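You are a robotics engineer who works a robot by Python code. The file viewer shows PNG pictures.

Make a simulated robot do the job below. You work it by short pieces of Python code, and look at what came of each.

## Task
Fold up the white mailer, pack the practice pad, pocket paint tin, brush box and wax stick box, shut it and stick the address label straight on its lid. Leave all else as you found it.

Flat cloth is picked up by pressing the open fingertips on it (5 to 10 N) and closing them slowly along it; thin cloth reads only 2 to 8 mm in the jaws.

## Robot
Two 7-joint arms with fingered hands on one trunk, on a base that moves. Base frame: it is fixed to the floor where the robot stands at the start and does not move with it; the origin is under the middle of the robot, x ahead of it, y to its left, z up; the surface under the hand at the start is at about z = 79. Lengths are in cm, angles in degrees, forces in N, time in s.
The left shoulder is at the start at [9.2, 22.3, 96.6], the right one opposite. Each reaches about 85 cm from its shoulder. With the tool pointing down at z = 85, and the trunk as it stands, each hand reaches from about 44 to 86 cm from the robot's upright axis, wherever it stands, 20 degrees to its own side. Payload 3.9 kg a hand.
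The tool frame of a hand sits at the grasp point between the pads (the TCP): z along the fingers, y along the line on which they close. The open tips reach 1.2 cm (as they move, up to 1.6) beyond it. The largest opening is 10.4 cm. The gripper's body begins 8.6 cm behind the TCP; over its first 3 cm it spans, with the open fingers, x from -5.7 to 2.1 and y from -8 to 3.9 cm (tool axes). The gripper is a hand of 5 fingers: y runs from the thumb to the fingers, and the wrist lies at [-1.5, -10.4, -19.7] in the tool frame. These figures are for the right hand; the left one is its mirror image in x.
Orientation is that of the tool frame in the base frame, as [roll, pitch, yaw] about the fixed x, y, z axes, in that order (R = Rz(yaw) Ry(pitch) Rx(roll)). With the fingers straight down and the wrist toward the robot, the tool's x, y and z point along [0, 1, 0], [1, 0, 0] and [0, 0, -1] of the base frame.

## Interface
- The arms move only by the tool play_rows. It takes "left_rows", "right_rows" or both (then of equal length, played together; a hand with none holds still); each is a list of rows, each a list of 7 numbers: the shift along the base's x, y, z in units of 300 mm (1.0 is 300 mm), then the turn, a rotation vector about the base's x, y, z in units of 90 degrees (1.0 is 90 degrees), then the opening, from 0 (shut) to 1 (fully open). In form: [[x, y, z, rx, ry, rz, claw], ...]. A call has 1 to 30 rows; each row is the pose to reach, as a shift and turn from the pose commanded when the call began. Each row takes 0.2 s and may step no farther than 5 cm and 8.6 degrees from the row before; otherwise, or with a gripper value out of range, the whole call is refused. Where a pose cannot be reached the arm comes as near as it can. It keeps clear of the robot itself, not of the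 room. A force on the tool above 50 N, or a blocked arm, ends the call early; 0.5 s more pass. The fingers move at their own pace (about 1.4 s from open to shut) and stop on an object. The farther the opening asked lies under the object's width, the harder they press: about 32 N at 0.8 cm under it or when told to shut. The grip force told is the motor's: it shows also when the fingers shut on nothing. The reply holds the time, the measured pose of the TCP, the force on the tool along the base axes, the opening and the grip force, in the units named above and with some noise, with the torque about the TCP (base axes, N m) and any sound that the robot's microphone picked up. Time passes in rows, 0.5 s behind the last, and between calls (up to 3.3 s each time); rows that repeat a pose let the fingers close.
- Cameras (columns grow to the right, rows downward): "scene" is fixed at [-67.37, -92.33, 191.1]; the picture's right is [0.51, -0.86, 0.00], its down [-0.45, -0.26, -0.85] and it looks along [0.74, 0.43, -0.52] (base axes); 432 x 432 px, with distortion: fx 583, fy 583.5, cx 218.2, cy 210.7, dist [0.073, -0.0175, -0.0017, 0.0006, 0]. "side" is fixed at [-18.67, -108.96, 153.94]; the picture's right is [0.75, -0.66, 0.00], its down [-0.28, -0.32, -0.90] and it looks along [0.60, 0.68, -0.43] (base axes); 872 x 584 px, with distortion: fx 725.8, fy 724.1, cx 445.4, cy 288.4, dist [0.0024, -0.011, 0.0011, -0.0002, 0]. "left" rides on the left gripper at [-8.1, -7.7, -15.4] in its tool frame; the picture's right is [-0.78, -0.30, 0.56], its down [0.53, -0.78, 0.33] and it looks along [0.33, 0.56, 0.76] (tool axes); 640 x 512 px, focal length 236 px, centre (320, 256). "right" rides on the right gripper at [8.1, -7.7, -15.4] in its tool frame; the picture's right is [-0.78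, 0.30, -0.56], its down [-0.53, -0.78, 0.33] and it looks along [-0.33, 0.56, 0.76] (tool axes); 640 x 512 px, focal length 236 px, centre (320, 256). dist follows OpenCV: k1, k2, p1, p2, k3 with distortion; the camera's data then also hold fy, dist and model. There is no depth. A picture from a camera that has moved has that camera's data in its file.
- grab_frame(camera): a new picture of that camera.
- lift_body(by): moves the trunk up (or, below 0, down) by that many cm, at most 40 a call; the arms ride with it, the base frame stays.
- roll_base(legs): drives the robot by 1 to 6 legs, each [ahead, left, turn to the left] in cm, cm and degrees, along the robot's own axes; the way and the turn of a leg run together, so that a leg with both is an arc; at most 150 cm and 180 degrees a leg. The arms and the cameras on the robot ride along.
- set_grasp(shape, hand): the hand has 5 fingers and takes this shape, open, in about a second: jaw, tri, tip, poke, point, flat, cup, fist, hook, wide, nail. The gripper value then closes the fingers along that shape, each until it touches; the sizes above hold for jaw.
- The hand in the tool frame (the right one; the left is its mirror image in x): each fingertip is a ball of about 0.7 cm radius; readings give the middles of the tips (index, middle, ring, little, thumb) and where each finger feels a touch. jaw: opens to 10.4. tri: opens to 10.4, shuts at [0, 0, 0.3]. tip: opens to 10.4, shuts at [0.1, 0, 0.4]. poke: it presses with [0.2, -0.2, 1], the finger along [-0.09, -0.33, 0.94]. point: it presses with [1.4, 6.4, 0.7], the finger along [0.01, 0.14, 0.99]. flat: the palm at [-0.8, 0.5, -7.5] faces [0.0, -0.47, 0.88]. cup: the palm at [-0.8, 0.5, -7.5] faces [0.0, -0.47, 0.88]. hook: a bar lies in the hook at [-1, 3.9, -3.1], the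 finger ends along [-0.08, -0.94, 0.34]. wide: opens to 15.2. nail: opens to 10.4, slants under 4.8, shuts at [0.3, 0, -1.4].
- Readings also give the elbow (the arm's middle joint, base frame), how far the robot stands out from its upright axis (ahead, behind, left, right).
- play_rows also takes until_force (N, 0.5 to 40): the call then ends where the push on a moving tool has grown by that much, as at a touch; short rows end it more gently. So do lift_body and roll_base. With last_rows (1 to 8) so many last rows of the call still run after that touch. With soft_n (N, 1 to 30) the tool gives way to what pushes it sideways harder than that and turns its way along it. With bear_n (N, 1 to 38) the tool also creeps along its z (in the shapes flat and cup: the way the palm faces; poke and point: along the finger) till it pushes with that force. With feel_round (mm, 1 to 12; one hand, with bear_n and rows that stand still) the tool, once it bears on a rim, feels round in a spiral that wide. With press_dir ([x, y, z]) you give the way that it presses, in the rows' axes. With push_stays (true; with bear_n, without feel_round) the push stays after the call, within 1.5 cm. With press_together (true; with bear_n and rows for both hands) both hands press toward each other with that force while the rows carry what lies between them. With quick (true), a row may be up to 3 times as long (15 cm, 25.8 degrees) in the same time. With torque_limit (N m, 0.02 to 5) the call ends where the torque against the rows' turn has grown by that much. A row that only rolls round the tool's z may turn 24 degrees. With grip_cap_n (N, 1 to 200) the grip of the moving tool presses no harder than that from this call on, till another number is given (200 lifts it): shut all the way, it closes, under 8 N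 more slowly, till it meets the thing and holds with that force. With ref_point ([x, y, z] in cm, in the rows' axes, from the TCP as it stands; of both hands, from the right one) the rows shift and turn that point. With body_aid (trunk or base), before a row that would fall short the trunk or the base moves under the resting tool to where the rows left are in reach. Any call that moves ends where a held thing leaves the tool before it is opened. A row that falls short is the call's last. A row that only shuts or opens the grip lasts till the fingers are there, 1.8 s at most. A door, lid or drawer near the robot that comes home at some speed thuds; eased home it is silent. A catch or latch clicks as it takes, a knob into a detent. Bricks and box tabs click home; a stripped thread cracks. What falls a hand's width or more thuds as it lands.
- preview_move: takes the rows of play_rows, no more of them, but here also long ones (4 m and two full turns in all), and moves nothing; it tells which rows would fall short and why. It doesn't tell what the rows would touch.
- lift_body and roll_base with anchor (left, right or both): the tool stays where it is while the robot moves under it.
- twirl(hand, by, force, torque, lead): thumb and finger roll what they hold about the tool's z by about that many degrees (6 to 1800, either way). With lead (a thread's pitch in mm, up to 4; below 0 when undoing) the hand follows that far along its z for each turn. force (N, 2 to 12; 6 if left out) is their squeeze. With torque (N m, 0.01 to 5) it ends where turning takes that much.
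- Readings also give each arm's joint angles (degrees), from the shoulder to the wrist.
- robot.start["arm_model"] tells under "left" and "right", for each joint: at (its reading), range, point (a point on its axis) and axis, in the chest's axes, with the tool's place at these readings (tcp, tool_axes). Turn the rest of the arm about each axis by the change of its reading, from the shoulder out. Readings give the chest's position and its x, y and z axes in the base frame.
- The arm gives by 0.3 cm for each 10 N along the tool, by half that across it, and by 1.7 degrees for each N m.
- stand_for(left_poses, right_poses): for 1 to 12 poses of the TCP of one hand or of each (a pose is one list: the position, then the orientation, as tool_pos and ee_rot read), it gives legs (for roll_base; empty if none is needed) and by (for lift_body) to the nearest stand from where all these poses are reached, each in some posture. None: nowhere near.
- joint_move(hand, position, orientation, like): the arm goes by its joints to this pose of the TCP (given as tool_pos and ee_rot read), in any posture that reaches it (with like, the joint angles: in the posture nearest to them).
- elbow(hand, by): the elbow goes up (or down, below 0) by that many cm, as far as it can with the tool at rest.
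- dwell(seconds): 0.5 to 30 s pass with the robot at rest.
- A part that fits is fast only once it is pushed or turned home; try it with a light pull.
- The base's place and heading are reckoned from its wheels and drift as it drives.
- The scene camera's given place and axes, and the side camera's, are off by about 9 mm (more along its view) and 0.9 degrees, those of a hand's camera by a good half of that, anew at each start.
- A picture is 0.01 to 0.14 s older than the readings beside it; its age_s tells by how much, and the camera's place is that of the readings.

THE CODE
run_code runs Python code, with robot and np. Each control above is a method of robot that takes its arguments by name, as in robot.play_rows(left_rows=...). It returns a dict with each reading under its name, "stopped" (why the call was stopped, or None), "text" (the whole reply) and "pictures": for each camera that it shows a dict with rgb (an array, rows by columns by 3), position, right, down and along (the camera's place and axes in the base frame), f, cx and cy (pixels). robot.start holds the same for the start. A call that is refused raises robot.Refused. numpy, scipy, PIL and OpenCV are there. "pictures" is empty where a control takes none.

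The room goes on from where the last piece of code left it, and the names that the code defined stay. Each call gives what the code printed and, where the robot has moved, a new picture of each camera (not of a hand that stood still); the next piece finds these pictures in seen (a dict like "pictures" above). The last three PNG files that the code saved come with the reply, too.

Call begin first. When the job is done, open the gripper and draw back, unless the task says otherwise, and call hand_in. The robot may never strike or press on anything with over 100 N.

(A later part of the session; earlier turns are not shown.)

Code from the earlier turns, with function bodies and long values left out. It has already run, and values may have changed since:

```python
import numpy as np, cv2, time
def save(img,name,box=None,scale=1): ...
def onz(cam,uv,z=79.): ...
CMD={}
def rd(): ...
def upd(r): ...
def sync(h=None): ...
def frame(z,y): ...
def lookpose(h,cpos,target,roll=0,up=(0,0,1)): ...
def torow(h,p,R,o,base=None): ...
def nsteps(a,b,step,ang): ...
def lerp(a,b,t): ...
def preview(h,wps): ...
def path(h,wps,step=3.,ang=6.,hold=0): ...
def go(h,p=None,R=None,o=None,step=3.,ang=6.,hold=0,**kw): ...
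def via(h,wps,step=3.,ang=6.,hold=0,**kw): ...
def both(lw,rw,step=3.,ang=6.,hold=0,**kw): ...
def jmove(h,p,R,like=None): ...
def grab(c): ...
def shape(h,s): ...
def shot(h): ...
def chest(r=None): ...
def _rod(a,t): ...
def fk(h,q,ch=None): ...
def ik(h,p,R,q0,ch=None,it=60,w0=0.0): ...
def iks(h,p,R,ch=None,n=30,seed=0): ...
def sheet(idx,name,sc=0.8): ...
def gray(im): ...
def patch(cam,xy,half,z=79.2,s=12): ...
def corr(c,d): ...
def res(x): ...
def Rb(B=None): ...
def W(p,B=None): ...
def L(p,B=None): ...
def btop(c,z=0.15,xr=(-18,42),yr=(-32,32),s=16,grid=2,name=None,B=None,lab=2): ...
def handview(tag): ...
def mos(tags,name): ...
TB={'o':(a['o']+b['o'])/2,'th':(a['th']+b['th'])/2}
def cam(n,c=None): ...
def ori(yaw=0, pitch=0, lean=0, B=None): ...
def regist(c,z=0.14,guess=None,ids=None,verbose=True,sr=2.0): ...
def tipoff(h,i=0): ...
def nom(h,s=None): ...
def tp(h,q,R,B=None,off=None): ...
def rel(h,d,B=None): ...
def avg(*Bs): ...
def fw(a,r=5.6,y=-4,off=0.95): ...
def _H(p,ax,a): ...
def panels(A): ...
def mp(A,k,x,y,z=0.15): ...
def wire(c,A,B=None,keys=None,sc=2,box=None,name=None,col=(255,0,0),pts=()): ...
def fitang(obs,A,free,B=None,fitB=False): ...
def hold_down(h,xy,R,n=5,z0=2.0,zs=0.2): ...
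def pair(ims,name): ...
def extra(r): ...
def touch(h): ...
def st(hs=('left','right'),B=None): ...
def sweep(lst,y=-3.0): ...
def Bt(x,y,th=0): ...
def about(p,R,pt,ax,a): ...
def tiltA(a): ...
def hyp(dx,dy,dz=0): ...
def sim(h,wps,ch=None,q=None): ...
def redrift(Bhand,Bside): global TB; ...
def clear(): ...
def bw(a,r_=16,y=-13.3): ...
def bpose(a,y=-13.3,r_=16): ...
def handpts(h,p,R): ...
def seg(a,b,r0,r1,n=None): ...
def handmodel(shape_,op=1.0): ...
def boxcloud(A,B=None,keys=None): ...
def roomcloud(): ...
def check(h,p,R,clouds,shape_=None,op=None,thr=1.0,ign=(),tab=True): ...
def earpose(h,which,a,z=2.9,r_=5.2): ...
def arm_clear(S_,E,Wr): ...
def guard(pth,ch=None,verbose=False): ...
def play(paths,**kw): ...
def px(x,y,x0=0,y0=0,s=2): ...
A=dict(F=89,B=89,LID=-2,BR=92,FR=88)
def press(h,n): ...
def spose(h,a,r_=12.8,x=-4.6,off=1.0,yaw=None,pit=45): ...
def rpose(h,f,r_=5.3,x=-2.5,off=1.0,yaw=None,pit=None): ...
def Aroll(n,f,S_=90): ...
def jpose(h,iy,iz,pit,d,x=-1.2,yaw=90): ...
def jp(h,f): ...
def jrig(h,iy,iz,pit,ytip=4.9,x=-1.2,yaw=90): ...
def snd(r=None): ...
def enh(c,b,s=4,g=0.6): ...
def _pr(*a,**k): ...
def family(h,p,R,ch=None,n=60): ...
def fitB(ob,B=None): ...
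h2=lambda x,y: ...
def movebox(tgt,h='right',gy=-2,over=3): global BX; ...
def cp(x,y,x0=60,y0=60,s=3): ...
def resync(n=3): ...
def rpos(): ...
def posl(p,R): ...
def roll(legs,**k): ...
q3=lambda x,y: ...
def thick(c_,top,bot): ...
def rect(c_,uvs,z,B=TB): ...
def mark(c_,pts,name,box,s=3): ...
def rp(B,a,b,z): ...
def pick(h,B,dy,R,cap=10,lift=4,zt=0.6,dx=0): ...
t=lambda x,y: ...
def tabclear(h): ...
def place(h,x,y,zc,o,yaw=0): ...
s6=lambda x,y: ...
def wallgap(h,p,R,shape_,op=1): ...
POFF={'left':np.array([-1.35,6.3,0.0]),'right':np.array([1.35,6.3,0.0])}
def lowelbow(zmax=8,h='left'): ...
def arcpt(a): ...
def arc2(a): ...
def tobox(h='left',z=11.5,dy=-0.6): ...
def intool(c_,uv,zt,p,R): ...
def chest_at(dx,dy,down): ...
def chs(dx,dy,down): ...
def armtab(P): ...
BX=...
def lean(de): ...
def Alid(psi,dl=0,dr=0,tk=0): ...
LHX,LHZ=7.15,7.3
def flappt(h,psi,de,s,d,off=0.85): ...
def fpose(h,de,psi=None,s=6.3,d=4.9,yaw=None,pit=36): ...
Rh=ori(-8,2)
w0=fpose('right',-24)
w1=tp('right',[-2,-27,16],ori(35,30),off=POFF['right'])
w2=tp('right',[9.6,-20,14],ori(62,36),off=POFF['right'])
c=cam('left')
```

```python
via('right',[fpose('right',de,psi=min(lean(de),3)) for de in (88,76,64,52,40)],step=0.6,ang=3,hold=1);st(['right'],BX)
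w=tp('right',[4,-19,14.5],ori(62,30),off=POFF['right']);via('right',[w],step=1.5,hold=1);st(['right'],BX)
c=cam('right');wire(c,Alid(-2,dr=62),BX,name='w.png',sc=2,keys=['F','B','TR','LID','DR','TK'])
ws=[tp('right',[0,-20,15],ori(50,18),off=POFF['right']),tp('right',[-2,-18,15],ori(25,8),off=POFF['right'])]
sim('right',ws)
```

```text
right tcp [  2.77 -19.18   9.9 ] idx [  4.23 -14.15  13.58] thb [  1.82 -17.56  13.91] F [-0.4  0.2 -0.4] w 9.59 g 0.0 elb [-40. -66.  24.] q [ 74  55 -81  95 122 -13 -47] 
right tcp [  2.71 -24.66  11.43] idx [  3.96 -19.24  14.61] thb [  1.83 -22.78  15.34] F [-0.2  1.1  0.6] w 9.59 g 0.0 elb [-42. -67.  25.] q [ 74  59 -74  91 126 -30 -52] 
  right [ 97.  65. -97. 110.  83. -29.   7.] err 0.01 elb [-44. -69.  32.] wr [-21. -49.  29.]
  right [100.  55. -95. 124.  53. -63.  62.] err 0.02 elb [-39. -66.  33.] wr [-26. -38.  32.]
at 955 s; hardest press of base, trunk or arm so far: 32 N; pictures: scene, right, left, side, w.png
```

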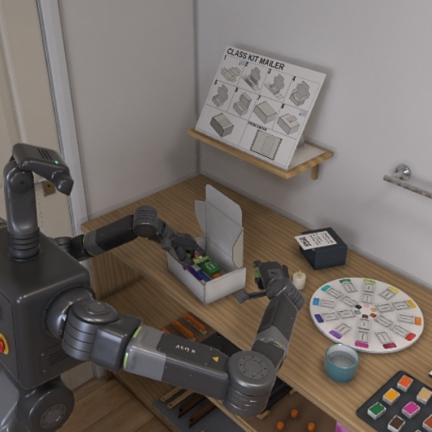

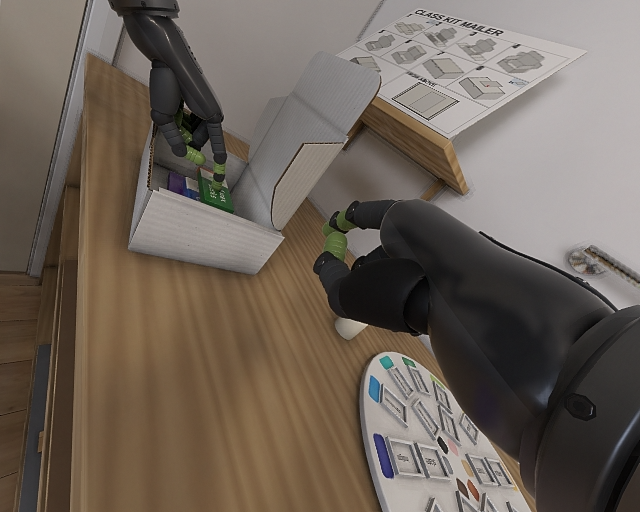

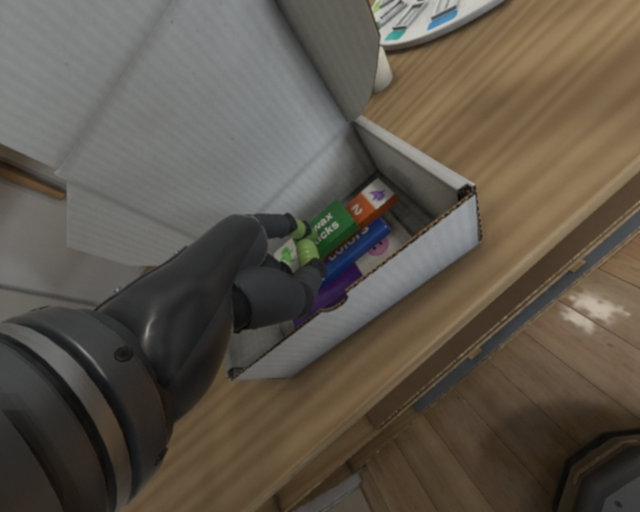

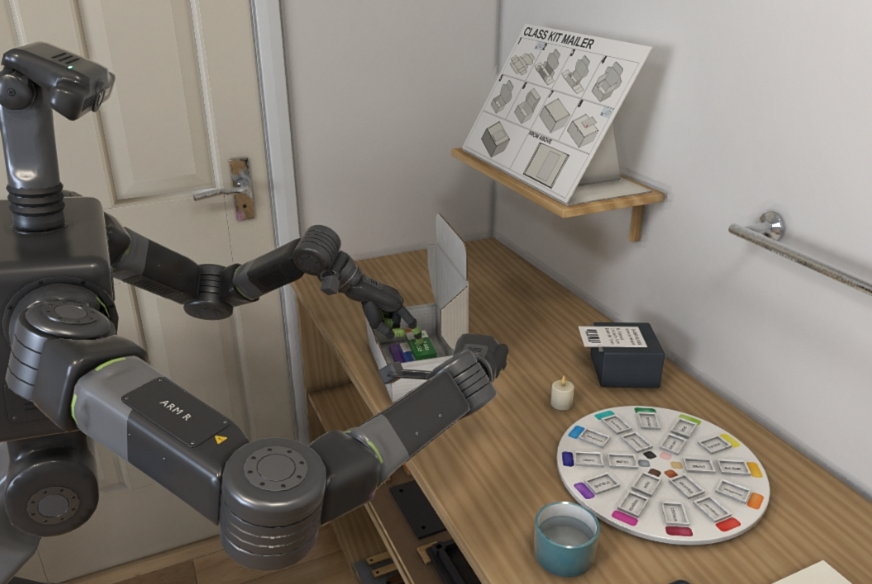

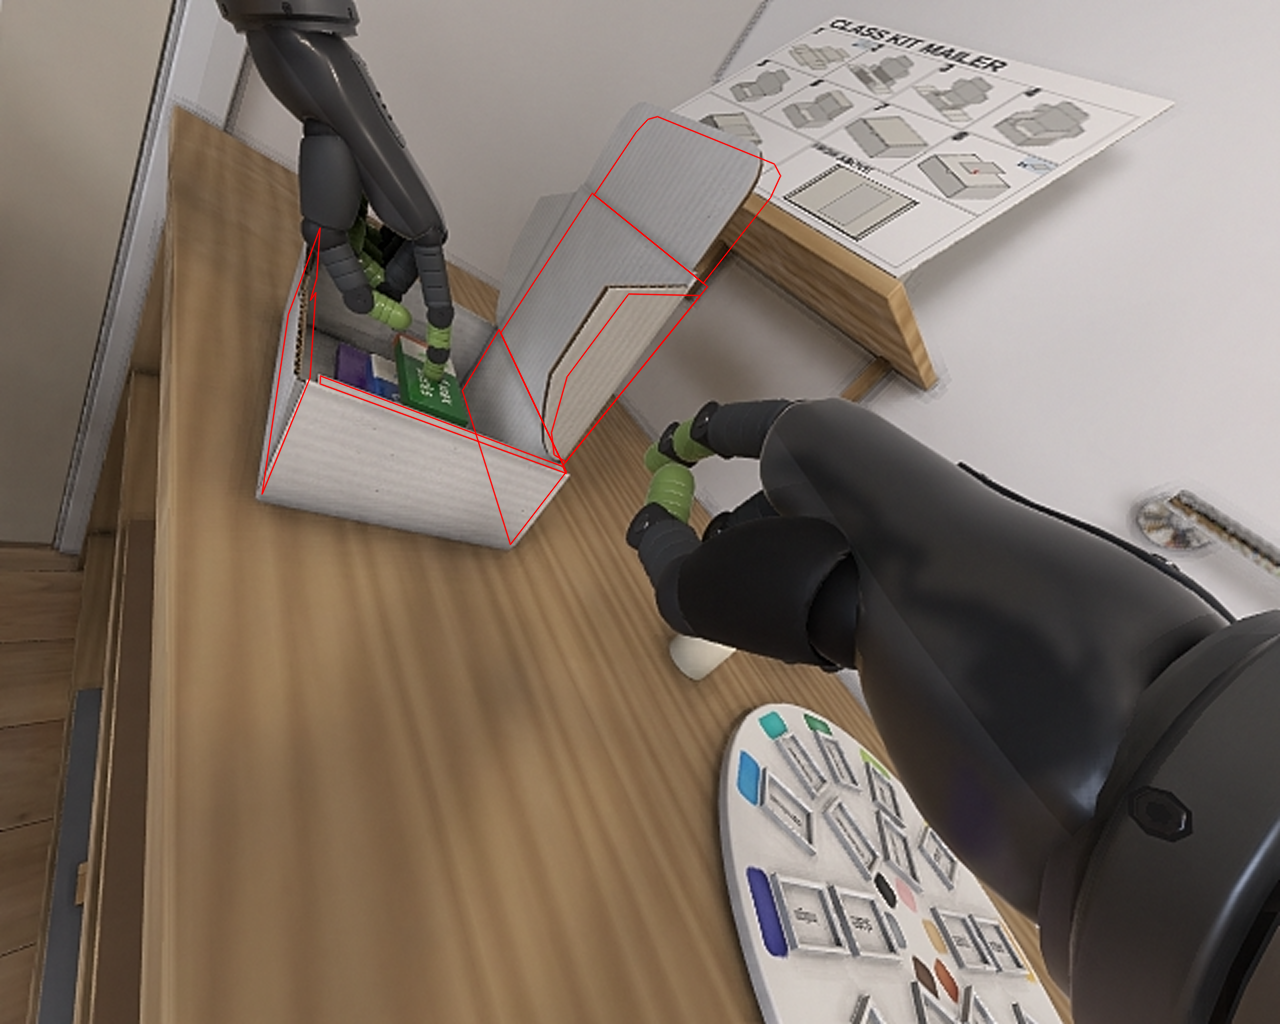

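```python
via('right',ws,step=2,ang=5);st(['right'],BX)
p,R=CMD['left']
go('left',p+[0,0,1.5],R,step=0.4);go('left',p+[0,0,8],R,step=1.5)
wl=tp('left',[-3,18,14],ori(-25,22),off=POFF['left'])
via('left',[wl],step=2,ang=5);st(['left'],BX);clear()
for dx in (0,4,6):
    print(dx);q=rd()['left_joint angles']
    for w in [tp('left',[9.6,20,14],ori(-54,36),off=POFF['left'])]+[fpose('left',de,yaw=np.interp(de,[0,90],[56,45])) for de in(-24,0,38,70,98)]:
        q,e_,P=ik('left',*w,q,hyp(dx,0));print(q.round(0),round(e_,2),L(P[3],TB).round(0),L(P[5],TB).round(0),armtab(P))
for de in(-28,0,20):
    cl=boxcloud(Alid(max(lean(de),1),dl=max(de,0)));print(de,check('left',*fpose('left',de,yaw=56),cl))
```

```text
right tcp [ -7.08 -21.91  14.31] idx [ -2.09 -17.98  15.2 ] thb [ -5.39 -19.28  17.45] F [-0.8 -0.3  0. ] w 9.59 g 0.0 elb [-39. -66.  33.] q [ 99  56 -92 124  54 -64  61] 
left tcp [-7.55 21.79 11.56] idx [-2.91 18.11 13.92] thb [-6.6  19.43 15.19] F [-0.  -0.7  1.3] w 9.59 g 0.0 elb [-46.  29.  13.] q [ 33  49 -11 106  69 -60 -12] 
left arm axis to handle 13.5 to door 15.2
0
[ 81.  23. -19.   7.  97. -79. -95.] 1.13 [-29.  17.  26.] [-1. 28. 20.] (np.float64(20.4), np.float64(13.6))
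[ 81.  18. -19.   7.  97. -78. -94.] 0.25 [-28.  14.  25.] [ 0. 23. 20.] (np.float64(19.6), np.float64(18.8))
[ 83.  19. -19.   2.  97. -82. -97.] 0.62 [-28.  15.  27.] [-0. 25. 19.] (np.float64(19.5), np.float64(17.2))
[ 81.  21. -18.   2.  98. -88. -97.] 4.89 [-28.  16.  25.] [-1. 27. 17.] (np.float64(17.5), np.float64(15.3))
[ 81.  20. -17.   2.  98. -88. -95.] 7.35 [-28.  15.  25.] [-1. 26. 17.] (np.float64(16.9), np.float64(16.3))
[ 81.  18. -17.   2.  97. -87. -93.] 8.74 [-28.  14.  25.] [-0. 23. 17.] (np.float64(17.4), np.float64(18.5))
4
[ 66.  30. -17.  36. 101. -80. -81.] 0.02 [-29.  21.  19.] [ 0. 29. 20.] (np.float64(19.4), np.float64(12.9))
[ 62.  26. -18.  45.  99. -75. -76.] 0.01 [-29.  19.  17.] [ 1. 23. 20.] (np.float64(17.8), np.float64(18.6))
[ 58.  29. -17.  52. 100. -75. -73.] 0.0 [-31.  20.  15.] [-1. 24. 20.] (np.float64(17.4), np.float64(17.6))
[ 42.  36. -13.  76. 100. -67. -61.] 0.0 [-37.  24.  11.] [-8. 24. 19.] (np.float64(16.4), np.float64(16.5))
[ 36.  38. -12.  87.  96. -60. -53.] 0.01 [-40.  25.  10.] [-11.  21.  19.] (np.float64(16.8), np.float64(17.4))
[ 35.  37. -14.  93.  91. -55. -45.] 0.01 [-40.  24.  10.] [-12.  19.  20.] (np.float64(17.4), np.float64(18.7))
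6
[ 60.  33. -15.  47. 102. -78. -76.] 0.0 [-29.  22.  17.] [ 0. 29. 20.] (np.float64(18.1), np.float64(12.8))
[ 57.  29. -17.  54. 100. -74. -71.] 0.01 [-29.  20.  15.] [ 1. 23. 20.] (np.float64(16.7), np.float64(18.6))
[ 53.  32. -16.  60. 101. -74. -69.] 0.0 [-31.  22.  14.] [-1. 24. 20.] (np.float64(16.5), np.float64(17.6))
[ 38.  38. -11.  82. 101. -66. -59.] 0.0 [-37.  25.  11.] [-8. 24. 19.] (np.float64(16.1), np.float64(16.2))
[ 33.  40. -11.  92.  97. -59. -51.] 0.01 [-39.  25.  10.] [-11.  21.  19.] (np.float64(16.7), np.float64(17.1))
[ 32.  39. -13.  98.  91. -54. -44.] 0.01 [-40.  25.   9.] [-12.  19.  20.] (np.float64(17.3), np.float64(18.3))
-28 ['thb-DL 0.4']
0 ['itip-DL -0.0', 'idx-DL -0.3']
20 ['itip-DL 0.1', 'idx-DL 0.1']
at 963 s; hardest press of base, trunk or arm so far: 32 N; pictures: scene, right, left, side
```

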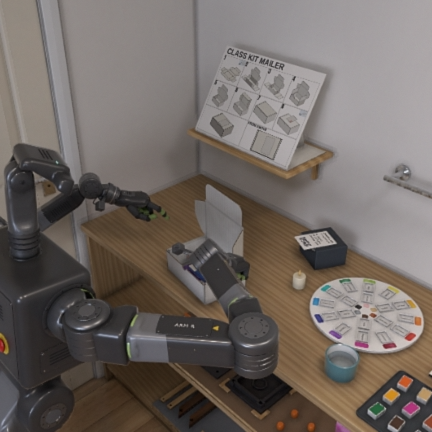

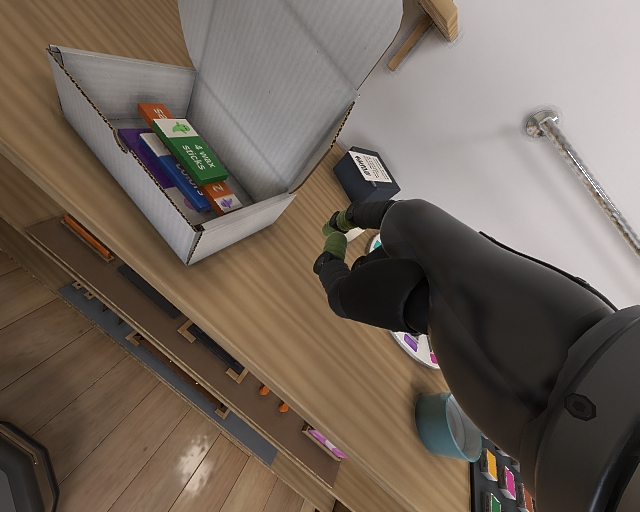

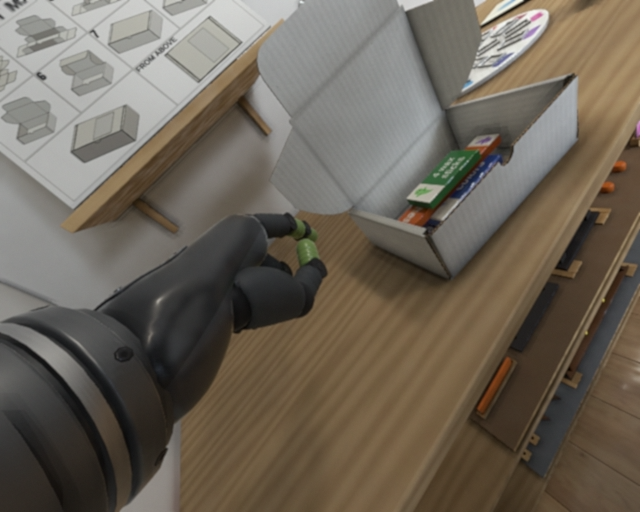

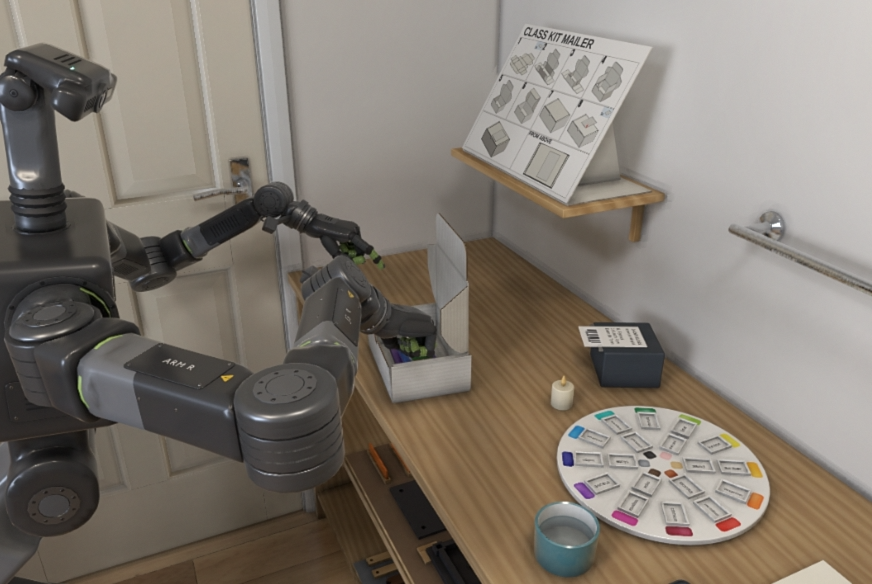

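```python
lowelbow(8);clear()
roll([[4.5,-1,0]]);resync(2)
via('right',[tp('right',[-3,-13,14],ori(15,5),off=POFF['right']),tp('right',[-1.5,-1,13],ori(8,3),off=POFF['right'])],step=2,ang=5,hold=1)
st(['left','right'],BX);clear()
cr=cam('right');cl_=cam('left')
wire(cr,Alid(1.5,dr=70),BX,name='w.png',sc=2,keys=['F','B','TR','TL','SL','LID','DR','DL','TK'])
wire(cl_,Alid(1.5,dr=70),BX,name='l.png',sc=2,keys=['F','B','TR','TL','SL','LID','DR','DL','TK'])
```

```text
left arm axis to handle 17.0 to door 20.9
rolled None (array([-57.95, -18.73]), np.float64(-0.3769601153749491))
left resync [-0.01  0.02 -0.03] [ 0. -0.  0.]
right resync [ 0.01 -0.01  0.01] [-0.  0.  0.]
left tcp [-2.99 21.66 11.65] idx [ 1.64 17.99 14.03] thb [-2.05 19.3  15.29] F [-0.6 -1.1 -0.4] w 9.59 g 0.0 elb [-40.  23.   8.] q [ 31  35   2 106  62 -74 -18] 
right tcp [-7.38 -3.37 12.74] idx [-1.42 -1.05 13.07] thb [-4.74 -1.29 15.63] F [-0.7  0.2 -0.2] w 9.59 g 0.1 elb [-22. -47.  33.] q [ 98  14 -91 110  52 -93  95] 
left arm axis to handle 17.6 to door 21.5
at 970 s; hardest press of base, trunk or arm so far: 32 N; pictures: scene, right, left, side, w.png, l.png
```

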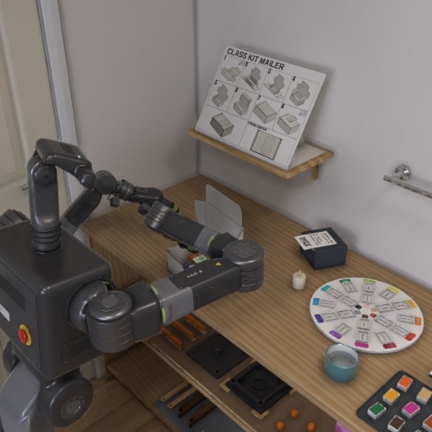

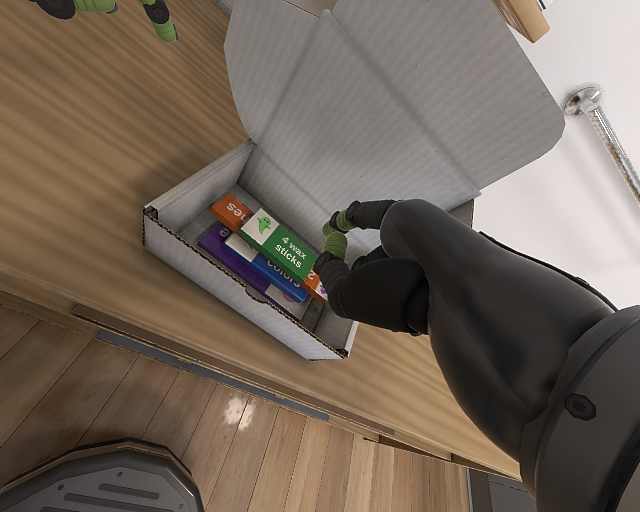

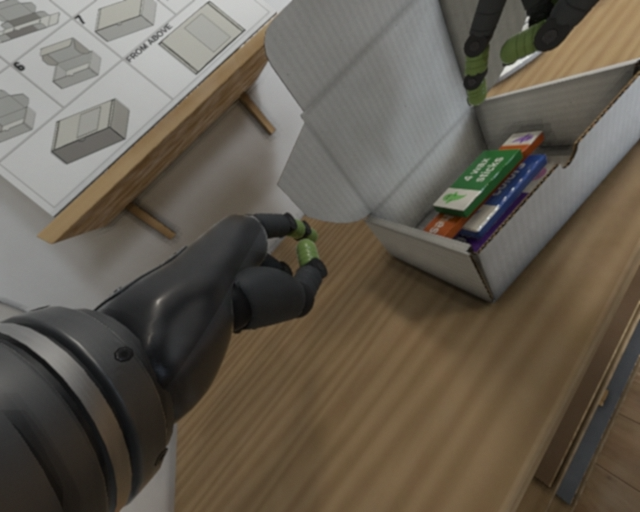

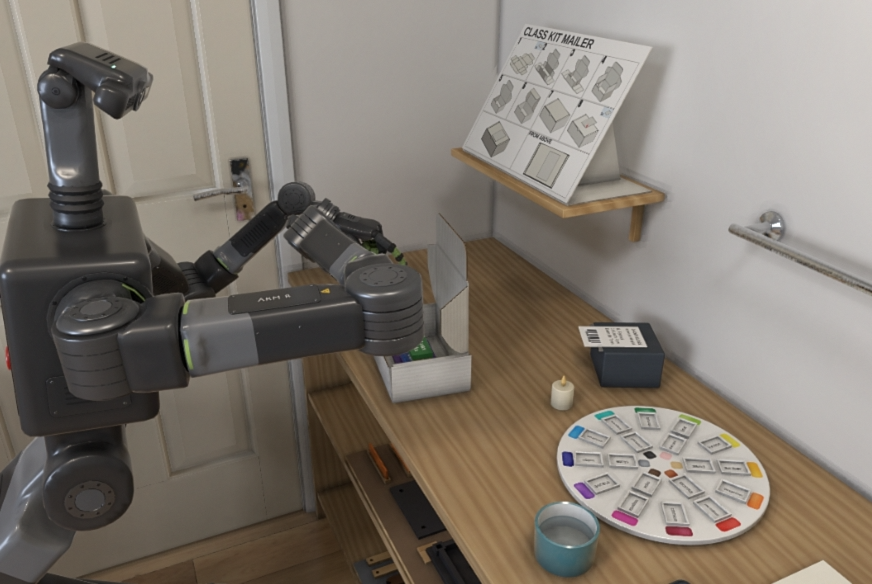

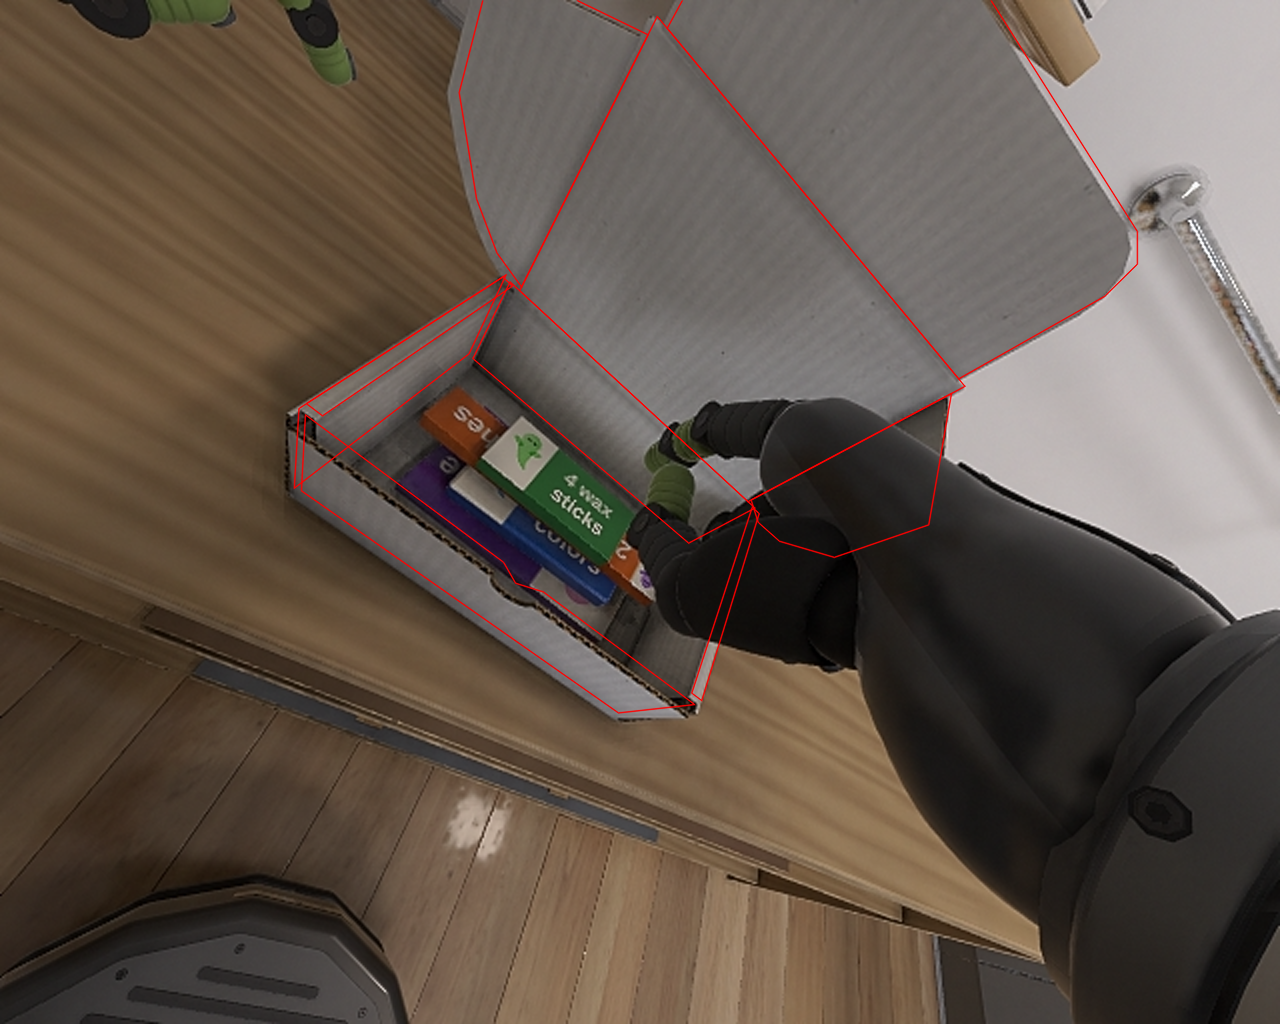

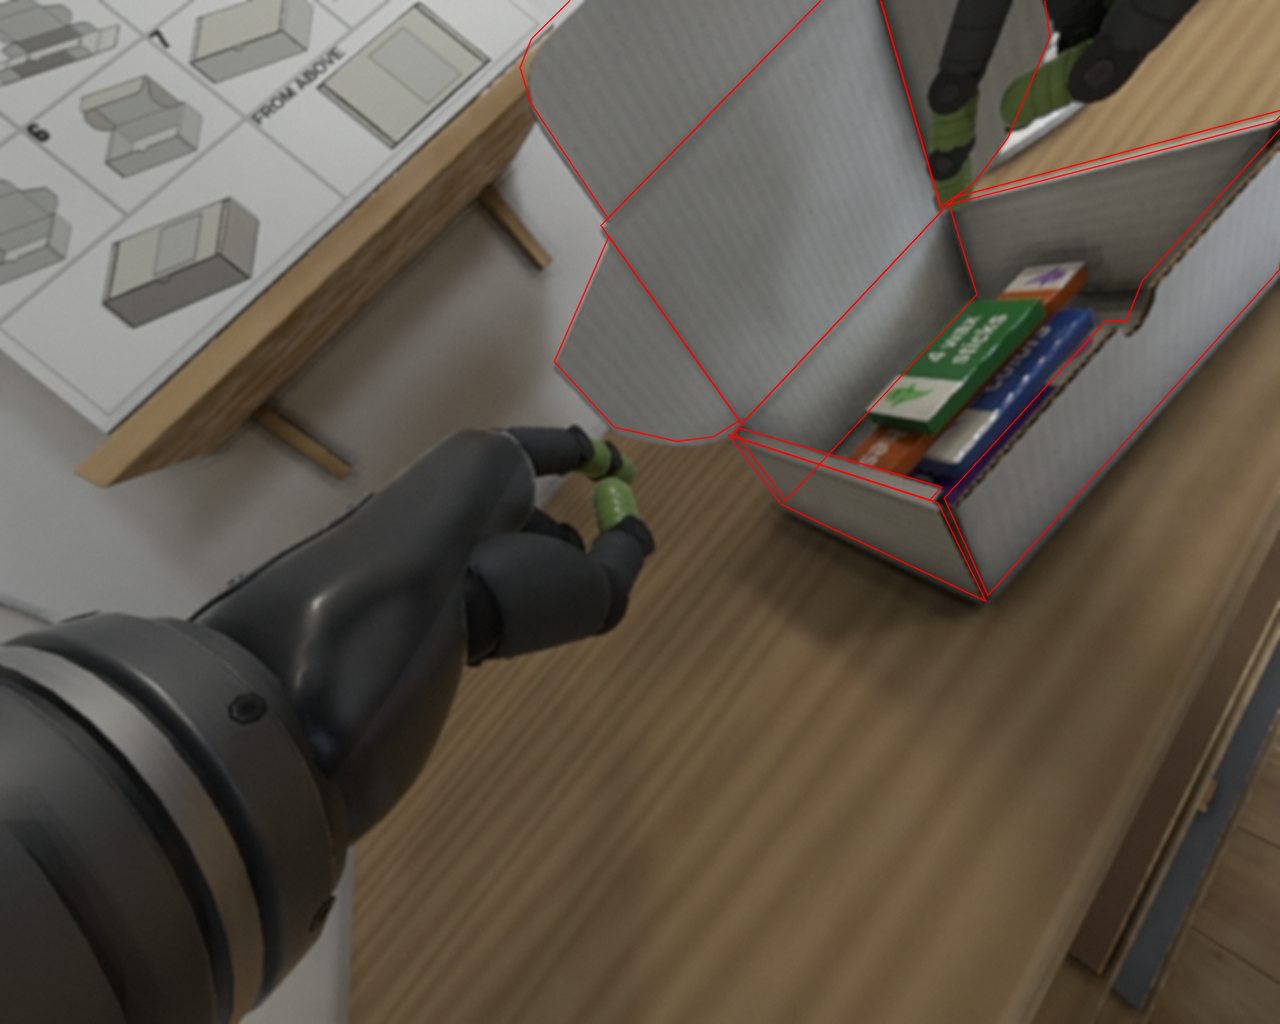

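```python
A['F']=86.5
pts=np.array([L(onz(cr,h2(*u),84.0),BX) for u in [(520,416),(484,456),(607,561)]]);print(pts,(pts[0]+pts[2])/2)
xc=(pts[0]+pts[2])/2
hold_down('right',[xc[0]+0.25,0.0],ori(8,2),n=10.5,z0=7.6,zs=5.2)
fl=lambda de,**k:fpose('left',de,yaw=np.interp(de,[0,90],[57,45]),**k)
via('left',[tp('left',[5,21,14],ori(-48,34),off=POFF['left']),tp('left',[9.8,19.5,14],ori(-57,36),off=POFF['left'])],step=1.5,ang=4);clear()
via('left',[fl(-24)],step=1);st(['left'],BX)
via('left',[fl(de) for de in range(-16,46,6)],step=0.5,ang=2,hold=1);st(['left'],BX);clear()
via('left',[fl(de) for de in range(50,99,6)],step=0.45,ang=2,hold=3);st(['left','right'],BX);clear()
cr=cam('right');wire(cr,Alid(0,dr=70,dl=98),BX,name='w.png',sc=2,keys=['F','B','TR','TL','SL','LID','DR','DL','TK'])
```

```text
[[ 1.71  5.07  5.  ]
 [-2.02  4.97  5.  ]
 [-2.36 -3.77  5.  ]] [-0.33  0.65  5.  ]
right tcp [-6.03 -2.33  5.03] idx [ 0.11 -0.02  5.5 ] thb [-3.39 -0.3   7.96] F [-2.2 -1.1 10.3] w 0.0 g 0.1 elb [-22. -46.  28.] q [ 90  12 -98 104  42 -86  97] touch: [[1.57, 6.53, 0.37], -, -, -, -]
left arm axis to handle 17.6 to door 15.2
left tcp [ 8.49 19.1   9.83] idx [10.07 14.16 13.53] thb [ 7.52 17.38 13.8 ] F [-0.  -0.7  0.2] w 9.59 g 0.2 elb [-28.  16.  16.] q [ 60  23  -4  46  87 -82 -76] 
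left tcp [ 0.77 18.85  9.37] idx [ 2.87 14.12 13.08] thb [ 0.   17.05 13.35] F [2.8 0.  0.7] w 9.59 g 0.0 elb [-36.  19.   9.] q [ 39  28   2  79  89 -77 -59] touch: [[-1.81, 6.23, 0.02], -, -, -, -]
left arm axis to handle 18.3 to door 20.7
left tcp [-0.44 14.71 10.12] idx [ 2.18 10.1  13.92] thb [-1.06 12.85 14.1 ] F [ 0.4  2.2 -0.6] w 0.0 g 0.1 elb [-39.  18.   6.] q [ 32  26   1  94  81 -69 -48] touch: [[-1.87, 6.92, 0.42], -, -, -, -]
right tcp [-5.86 -2.26  5.23] idx [ 0.04 -0.04  5.7 ] thb [-3.23 -0.24  8.17] F [-0.1 -0.1 10.8] w 0.01 g 0.1 elb [-22. -46.  28.] q [ 90  12 -98 104  42 -86  97] touch: [[1.49, 6.54, 0.45], -, -, -, -]
left arm axis to handle 21.1 to door 25.6
at 990 s; hardest press of base, trunk or arm so far: 32 N; pictures: scene, right, left, side, w.png
```

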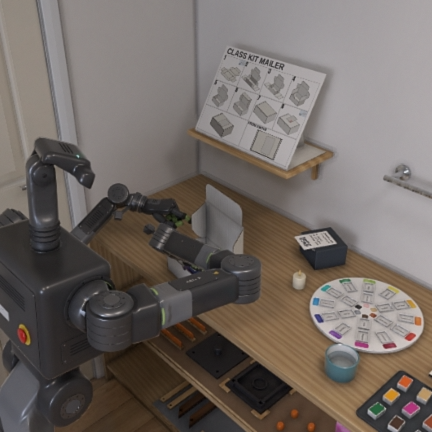

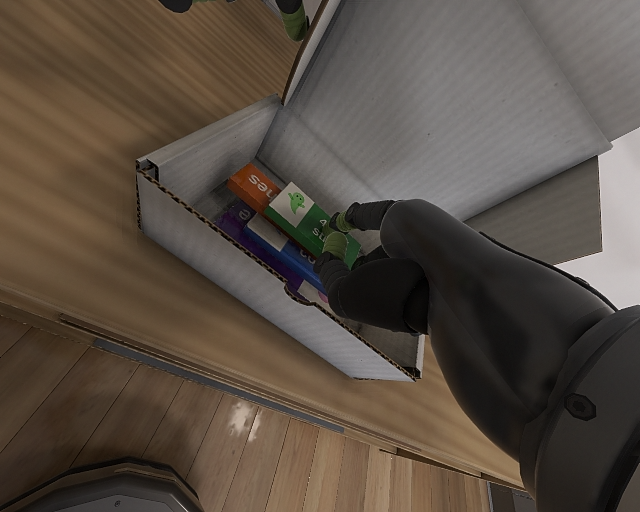

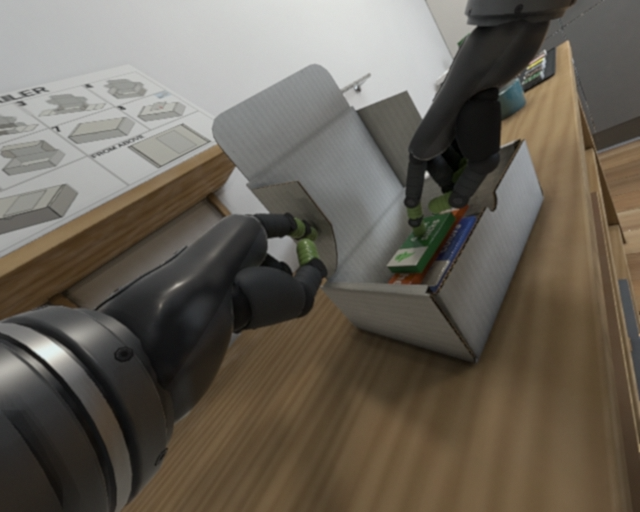

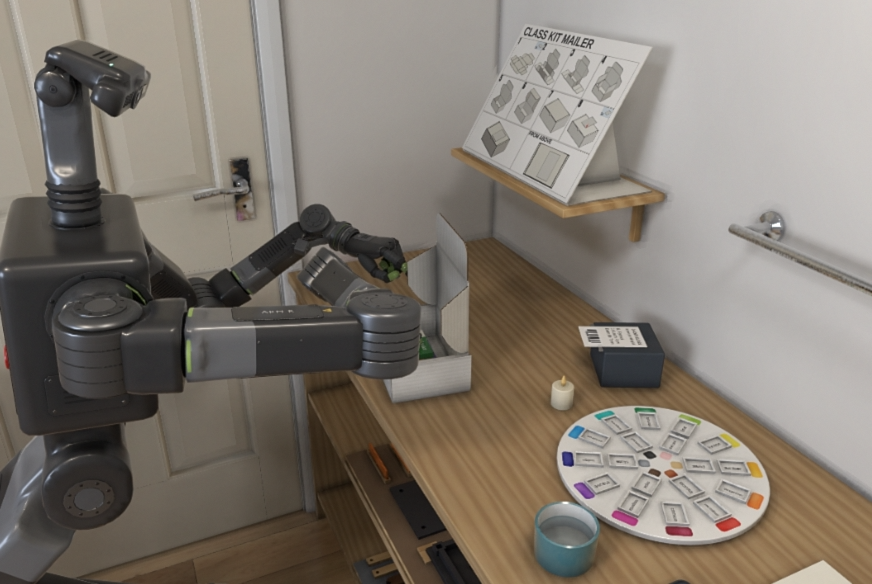

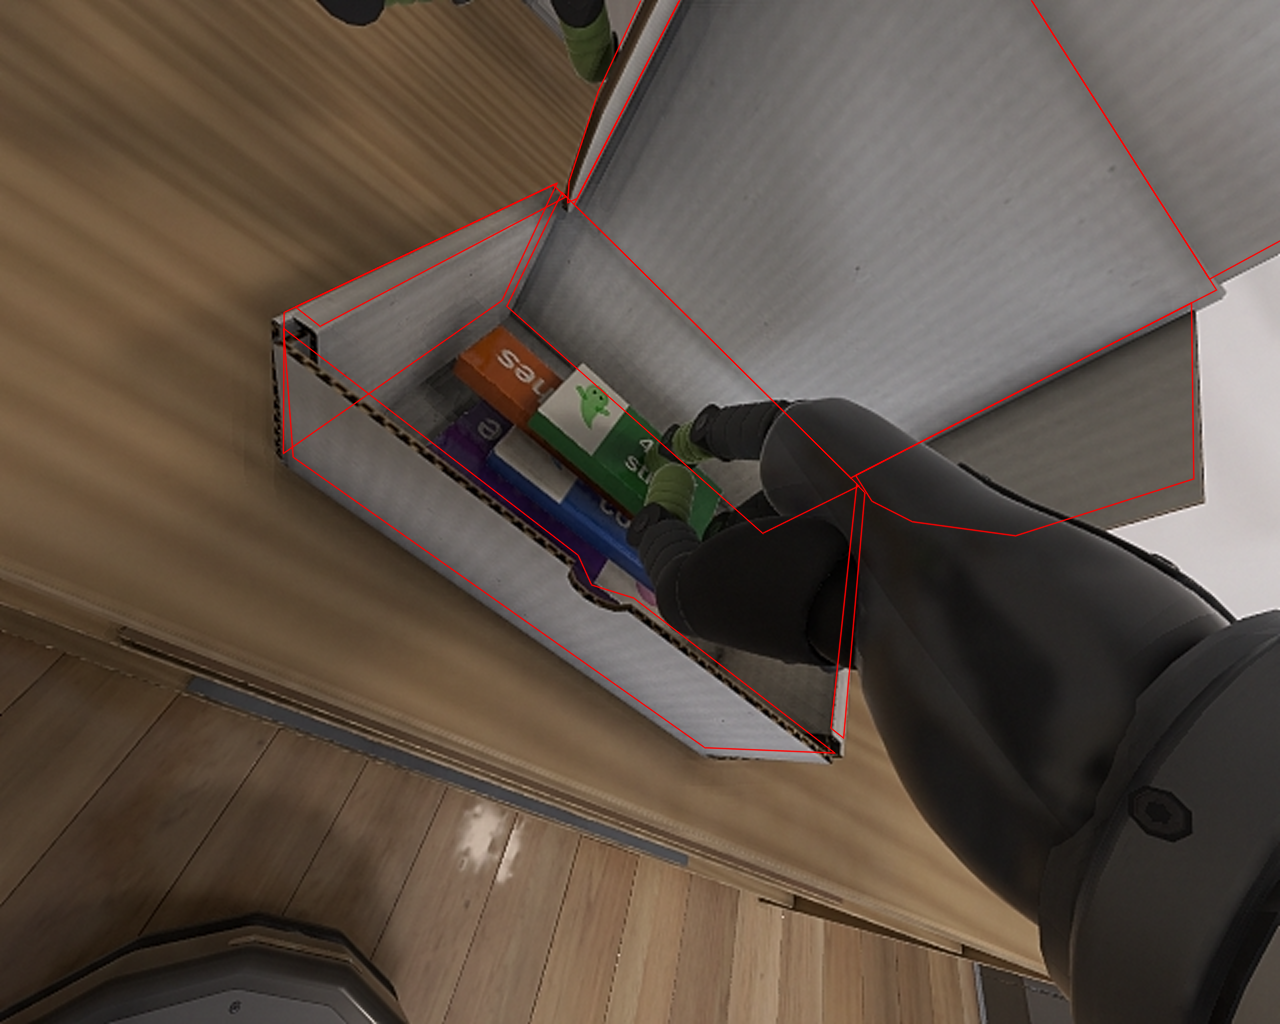

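```python
import inspect
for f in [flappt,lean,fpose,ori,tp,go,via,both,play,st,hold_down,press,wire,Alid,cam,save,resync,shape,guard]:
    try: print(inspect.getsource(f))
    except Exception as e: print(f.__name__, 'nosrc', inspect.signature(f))
print(BX,TB,LHX,LHZ,POFF)
for n in ['scene','side','left','right']:
    c=cam(n)
save(cam('side')['rgb'] if isinstance(cam('side'),dict) else cam('side'),'s.png') if False else None
st()
```

```text
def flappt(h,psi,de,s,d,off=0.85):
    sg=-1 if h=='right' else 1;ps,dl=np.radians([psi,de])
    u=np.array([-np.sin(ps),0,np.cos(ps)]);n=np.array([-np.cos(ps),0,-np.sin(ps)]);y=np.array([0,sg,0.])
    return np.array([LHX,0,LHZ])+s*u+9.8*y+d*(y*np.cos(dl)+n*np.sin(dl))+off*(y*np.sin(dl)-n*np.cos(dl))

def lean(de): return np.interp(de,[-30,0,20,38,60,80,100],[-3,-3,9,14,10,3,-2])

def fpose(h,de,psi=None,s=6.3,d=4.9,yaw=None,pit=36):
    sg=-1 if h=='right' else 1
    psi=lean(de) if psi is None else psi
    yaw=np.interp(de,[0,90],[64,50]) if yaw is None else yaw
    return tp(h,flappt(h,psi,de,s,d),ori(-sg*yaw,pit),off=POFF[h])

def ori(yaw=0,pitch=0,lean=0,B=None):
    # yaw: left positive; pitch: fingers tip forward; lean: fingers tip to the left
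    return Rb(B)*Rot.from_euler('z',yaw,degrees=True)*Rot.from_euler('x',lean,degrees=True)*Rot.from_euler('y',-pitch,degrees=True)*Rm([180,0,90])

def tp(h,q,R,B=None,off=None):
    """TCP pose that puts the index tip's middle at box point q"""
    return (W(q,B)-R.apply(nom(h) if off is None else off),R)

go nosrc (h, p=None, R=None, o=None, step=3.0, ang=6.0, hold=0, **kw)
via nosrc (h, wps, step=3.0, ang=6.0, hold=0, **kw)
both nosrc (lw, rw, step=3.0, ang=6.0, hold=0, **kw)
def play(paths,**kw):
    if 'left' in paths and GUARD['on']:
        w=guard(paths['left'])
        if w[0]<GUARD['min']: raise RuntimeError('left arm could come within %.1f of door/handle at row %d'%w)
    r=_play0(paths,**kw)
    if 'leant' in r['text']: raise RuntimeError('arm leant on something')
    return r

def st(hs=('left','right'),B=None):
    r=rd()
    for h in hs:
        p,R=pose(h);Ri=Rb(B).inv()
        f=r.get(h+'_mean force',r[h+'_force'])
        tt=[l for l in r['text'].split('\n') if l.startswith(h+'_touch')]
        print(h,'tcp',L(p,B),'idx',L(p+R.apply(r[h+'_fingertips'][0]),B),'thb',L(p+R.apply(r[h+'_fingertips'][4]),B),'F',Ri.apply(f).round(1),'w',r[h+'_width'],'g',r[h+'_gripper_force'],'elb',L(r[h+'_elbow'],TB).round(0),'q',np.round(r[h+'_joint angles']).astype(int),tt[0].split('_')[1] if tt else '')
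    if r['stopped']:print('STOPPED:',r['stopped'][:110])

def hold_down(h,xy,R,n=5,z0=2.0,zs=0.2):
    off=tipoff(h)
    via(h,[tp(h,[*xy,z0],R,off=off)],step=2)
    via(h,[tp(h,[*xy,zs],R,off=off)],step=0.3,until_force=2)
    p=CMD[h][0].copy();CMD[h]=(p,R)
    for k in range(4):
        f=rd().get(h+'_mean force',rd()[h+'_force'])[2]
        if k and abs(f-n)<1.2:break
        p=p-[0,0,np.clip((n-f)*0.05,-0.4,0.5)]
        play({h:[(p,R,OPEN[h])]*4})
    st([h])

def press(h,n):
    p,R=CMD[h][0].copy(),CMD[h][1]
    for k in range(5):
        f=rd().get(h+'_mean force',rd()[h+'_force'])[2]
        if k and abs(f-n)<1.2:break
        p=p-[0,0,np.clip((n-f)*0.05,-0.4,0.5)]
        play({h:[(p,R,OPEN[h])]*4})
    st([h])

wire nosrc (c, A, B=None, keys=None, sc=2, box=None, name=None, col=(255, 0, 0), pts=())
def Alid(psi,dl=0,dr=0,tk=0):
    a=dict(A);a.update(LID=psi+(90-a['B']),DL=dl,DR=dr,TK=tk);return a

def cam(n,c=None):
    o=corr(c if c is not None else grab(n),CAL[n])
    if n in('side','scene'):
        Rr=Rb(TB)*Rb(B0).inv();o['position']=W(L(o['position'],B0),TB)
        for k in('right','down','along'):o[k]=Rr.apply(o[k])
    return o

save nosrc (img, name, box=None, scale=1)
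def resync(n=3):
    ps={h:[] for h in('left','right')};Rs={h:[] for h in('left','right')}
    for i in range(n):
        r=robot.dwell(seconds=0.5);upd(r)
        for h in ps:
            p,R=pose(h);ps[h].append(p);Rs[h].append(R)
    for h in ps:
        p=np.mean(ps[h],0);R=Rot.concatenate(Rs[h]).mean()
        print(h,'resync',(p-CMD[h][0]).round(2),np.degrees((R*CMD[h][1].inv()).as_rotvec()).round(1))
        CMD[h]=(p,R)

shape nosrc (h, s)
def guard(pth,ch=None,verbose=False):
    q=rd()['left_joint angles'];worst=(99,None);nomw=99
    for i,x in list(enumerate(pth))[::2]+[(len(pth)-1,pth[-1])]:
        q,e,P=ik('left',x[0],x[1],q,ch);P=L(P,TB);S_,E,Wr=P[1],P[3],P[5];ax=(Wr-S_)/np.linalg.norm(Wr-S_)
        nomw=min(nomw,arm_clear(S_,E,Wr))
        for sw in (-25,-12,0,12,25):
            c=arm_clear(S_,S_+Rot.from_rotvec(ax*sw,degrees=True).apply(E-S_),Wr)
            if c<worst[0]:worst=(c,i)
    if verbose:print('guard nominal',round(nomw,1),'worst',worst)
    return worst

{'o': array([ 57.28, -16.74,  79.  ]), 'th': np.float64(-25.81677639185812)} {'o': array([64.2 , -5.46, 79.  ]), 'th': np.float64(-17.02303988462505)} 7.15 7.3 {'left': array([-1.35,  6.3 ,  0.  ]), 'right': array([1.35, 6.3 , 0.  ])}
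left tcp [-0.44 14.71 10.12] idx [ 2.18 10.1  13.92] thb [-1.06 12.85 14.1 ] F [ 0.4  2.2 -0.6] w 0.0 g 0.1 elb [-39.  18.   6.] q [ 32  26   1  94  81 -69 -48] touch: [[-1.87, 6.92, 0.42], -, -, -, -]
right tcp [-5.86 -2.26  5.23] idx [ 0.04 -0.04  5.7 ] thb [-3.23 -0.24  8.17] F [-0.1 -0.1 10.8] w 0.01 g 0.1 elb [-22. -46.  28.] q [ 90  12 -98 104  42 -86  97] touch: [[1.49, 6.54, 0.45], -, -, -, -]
at 990 s; hardest press of base, trunk or arm so far: 32 N; pictures: none, as the robot has not moved
```

```python
cs=cam('side');cl=cam('left');cr=cam('right')
save(cs['rgb'],'s.png');save(cl['rgb'],'l.png',scale=2);save(cr['rgb'],'r.png',scale=2)
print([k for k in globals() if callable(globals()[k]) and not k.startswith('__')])
print(A)
```

```text
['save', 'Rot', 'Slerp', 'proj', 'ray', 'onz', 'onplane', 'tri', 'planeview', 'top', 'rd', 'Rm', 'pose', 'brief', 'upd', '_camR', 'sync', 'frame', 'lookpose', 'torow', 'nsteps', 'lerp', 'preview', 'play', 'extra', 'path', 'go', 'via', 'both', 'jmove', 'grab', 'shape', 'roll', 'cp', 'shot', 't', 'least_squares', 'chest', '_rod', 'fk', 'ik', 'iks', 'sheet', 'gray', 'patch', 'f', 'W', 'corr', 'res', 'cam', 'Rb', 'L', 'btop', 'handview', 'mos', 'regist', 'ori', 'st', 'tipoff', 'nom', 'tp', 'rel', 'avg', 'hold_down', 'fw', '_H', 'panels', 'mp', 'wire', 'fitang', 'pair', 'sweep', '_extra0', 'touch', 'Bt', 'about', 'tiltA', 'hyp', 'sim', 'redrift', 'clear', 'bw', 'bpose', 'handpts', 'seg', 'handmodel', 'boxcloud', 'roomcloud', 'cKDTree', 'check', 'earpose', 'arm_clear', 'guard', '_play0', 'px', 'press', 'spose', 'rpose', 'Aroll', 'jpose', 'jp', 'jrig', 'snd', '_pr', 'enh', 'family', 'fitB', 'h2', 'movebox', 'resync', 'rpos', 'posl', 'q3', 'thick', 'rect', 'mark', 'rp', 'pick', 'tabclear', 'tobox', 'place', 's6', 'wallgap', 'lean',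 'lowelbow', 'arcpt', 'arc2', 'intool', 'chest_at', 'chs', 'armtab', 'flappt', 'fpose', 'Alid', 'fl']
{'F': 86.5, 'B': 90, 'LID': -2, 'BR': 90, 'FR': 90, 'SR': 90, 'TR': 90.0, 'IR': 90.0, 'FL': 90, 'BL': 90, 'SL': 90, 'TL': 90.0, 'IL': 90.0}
at 990 s; hardest press of base, trunk or arm so far: 32 N; pictures: s.png, l.png, r.png
```

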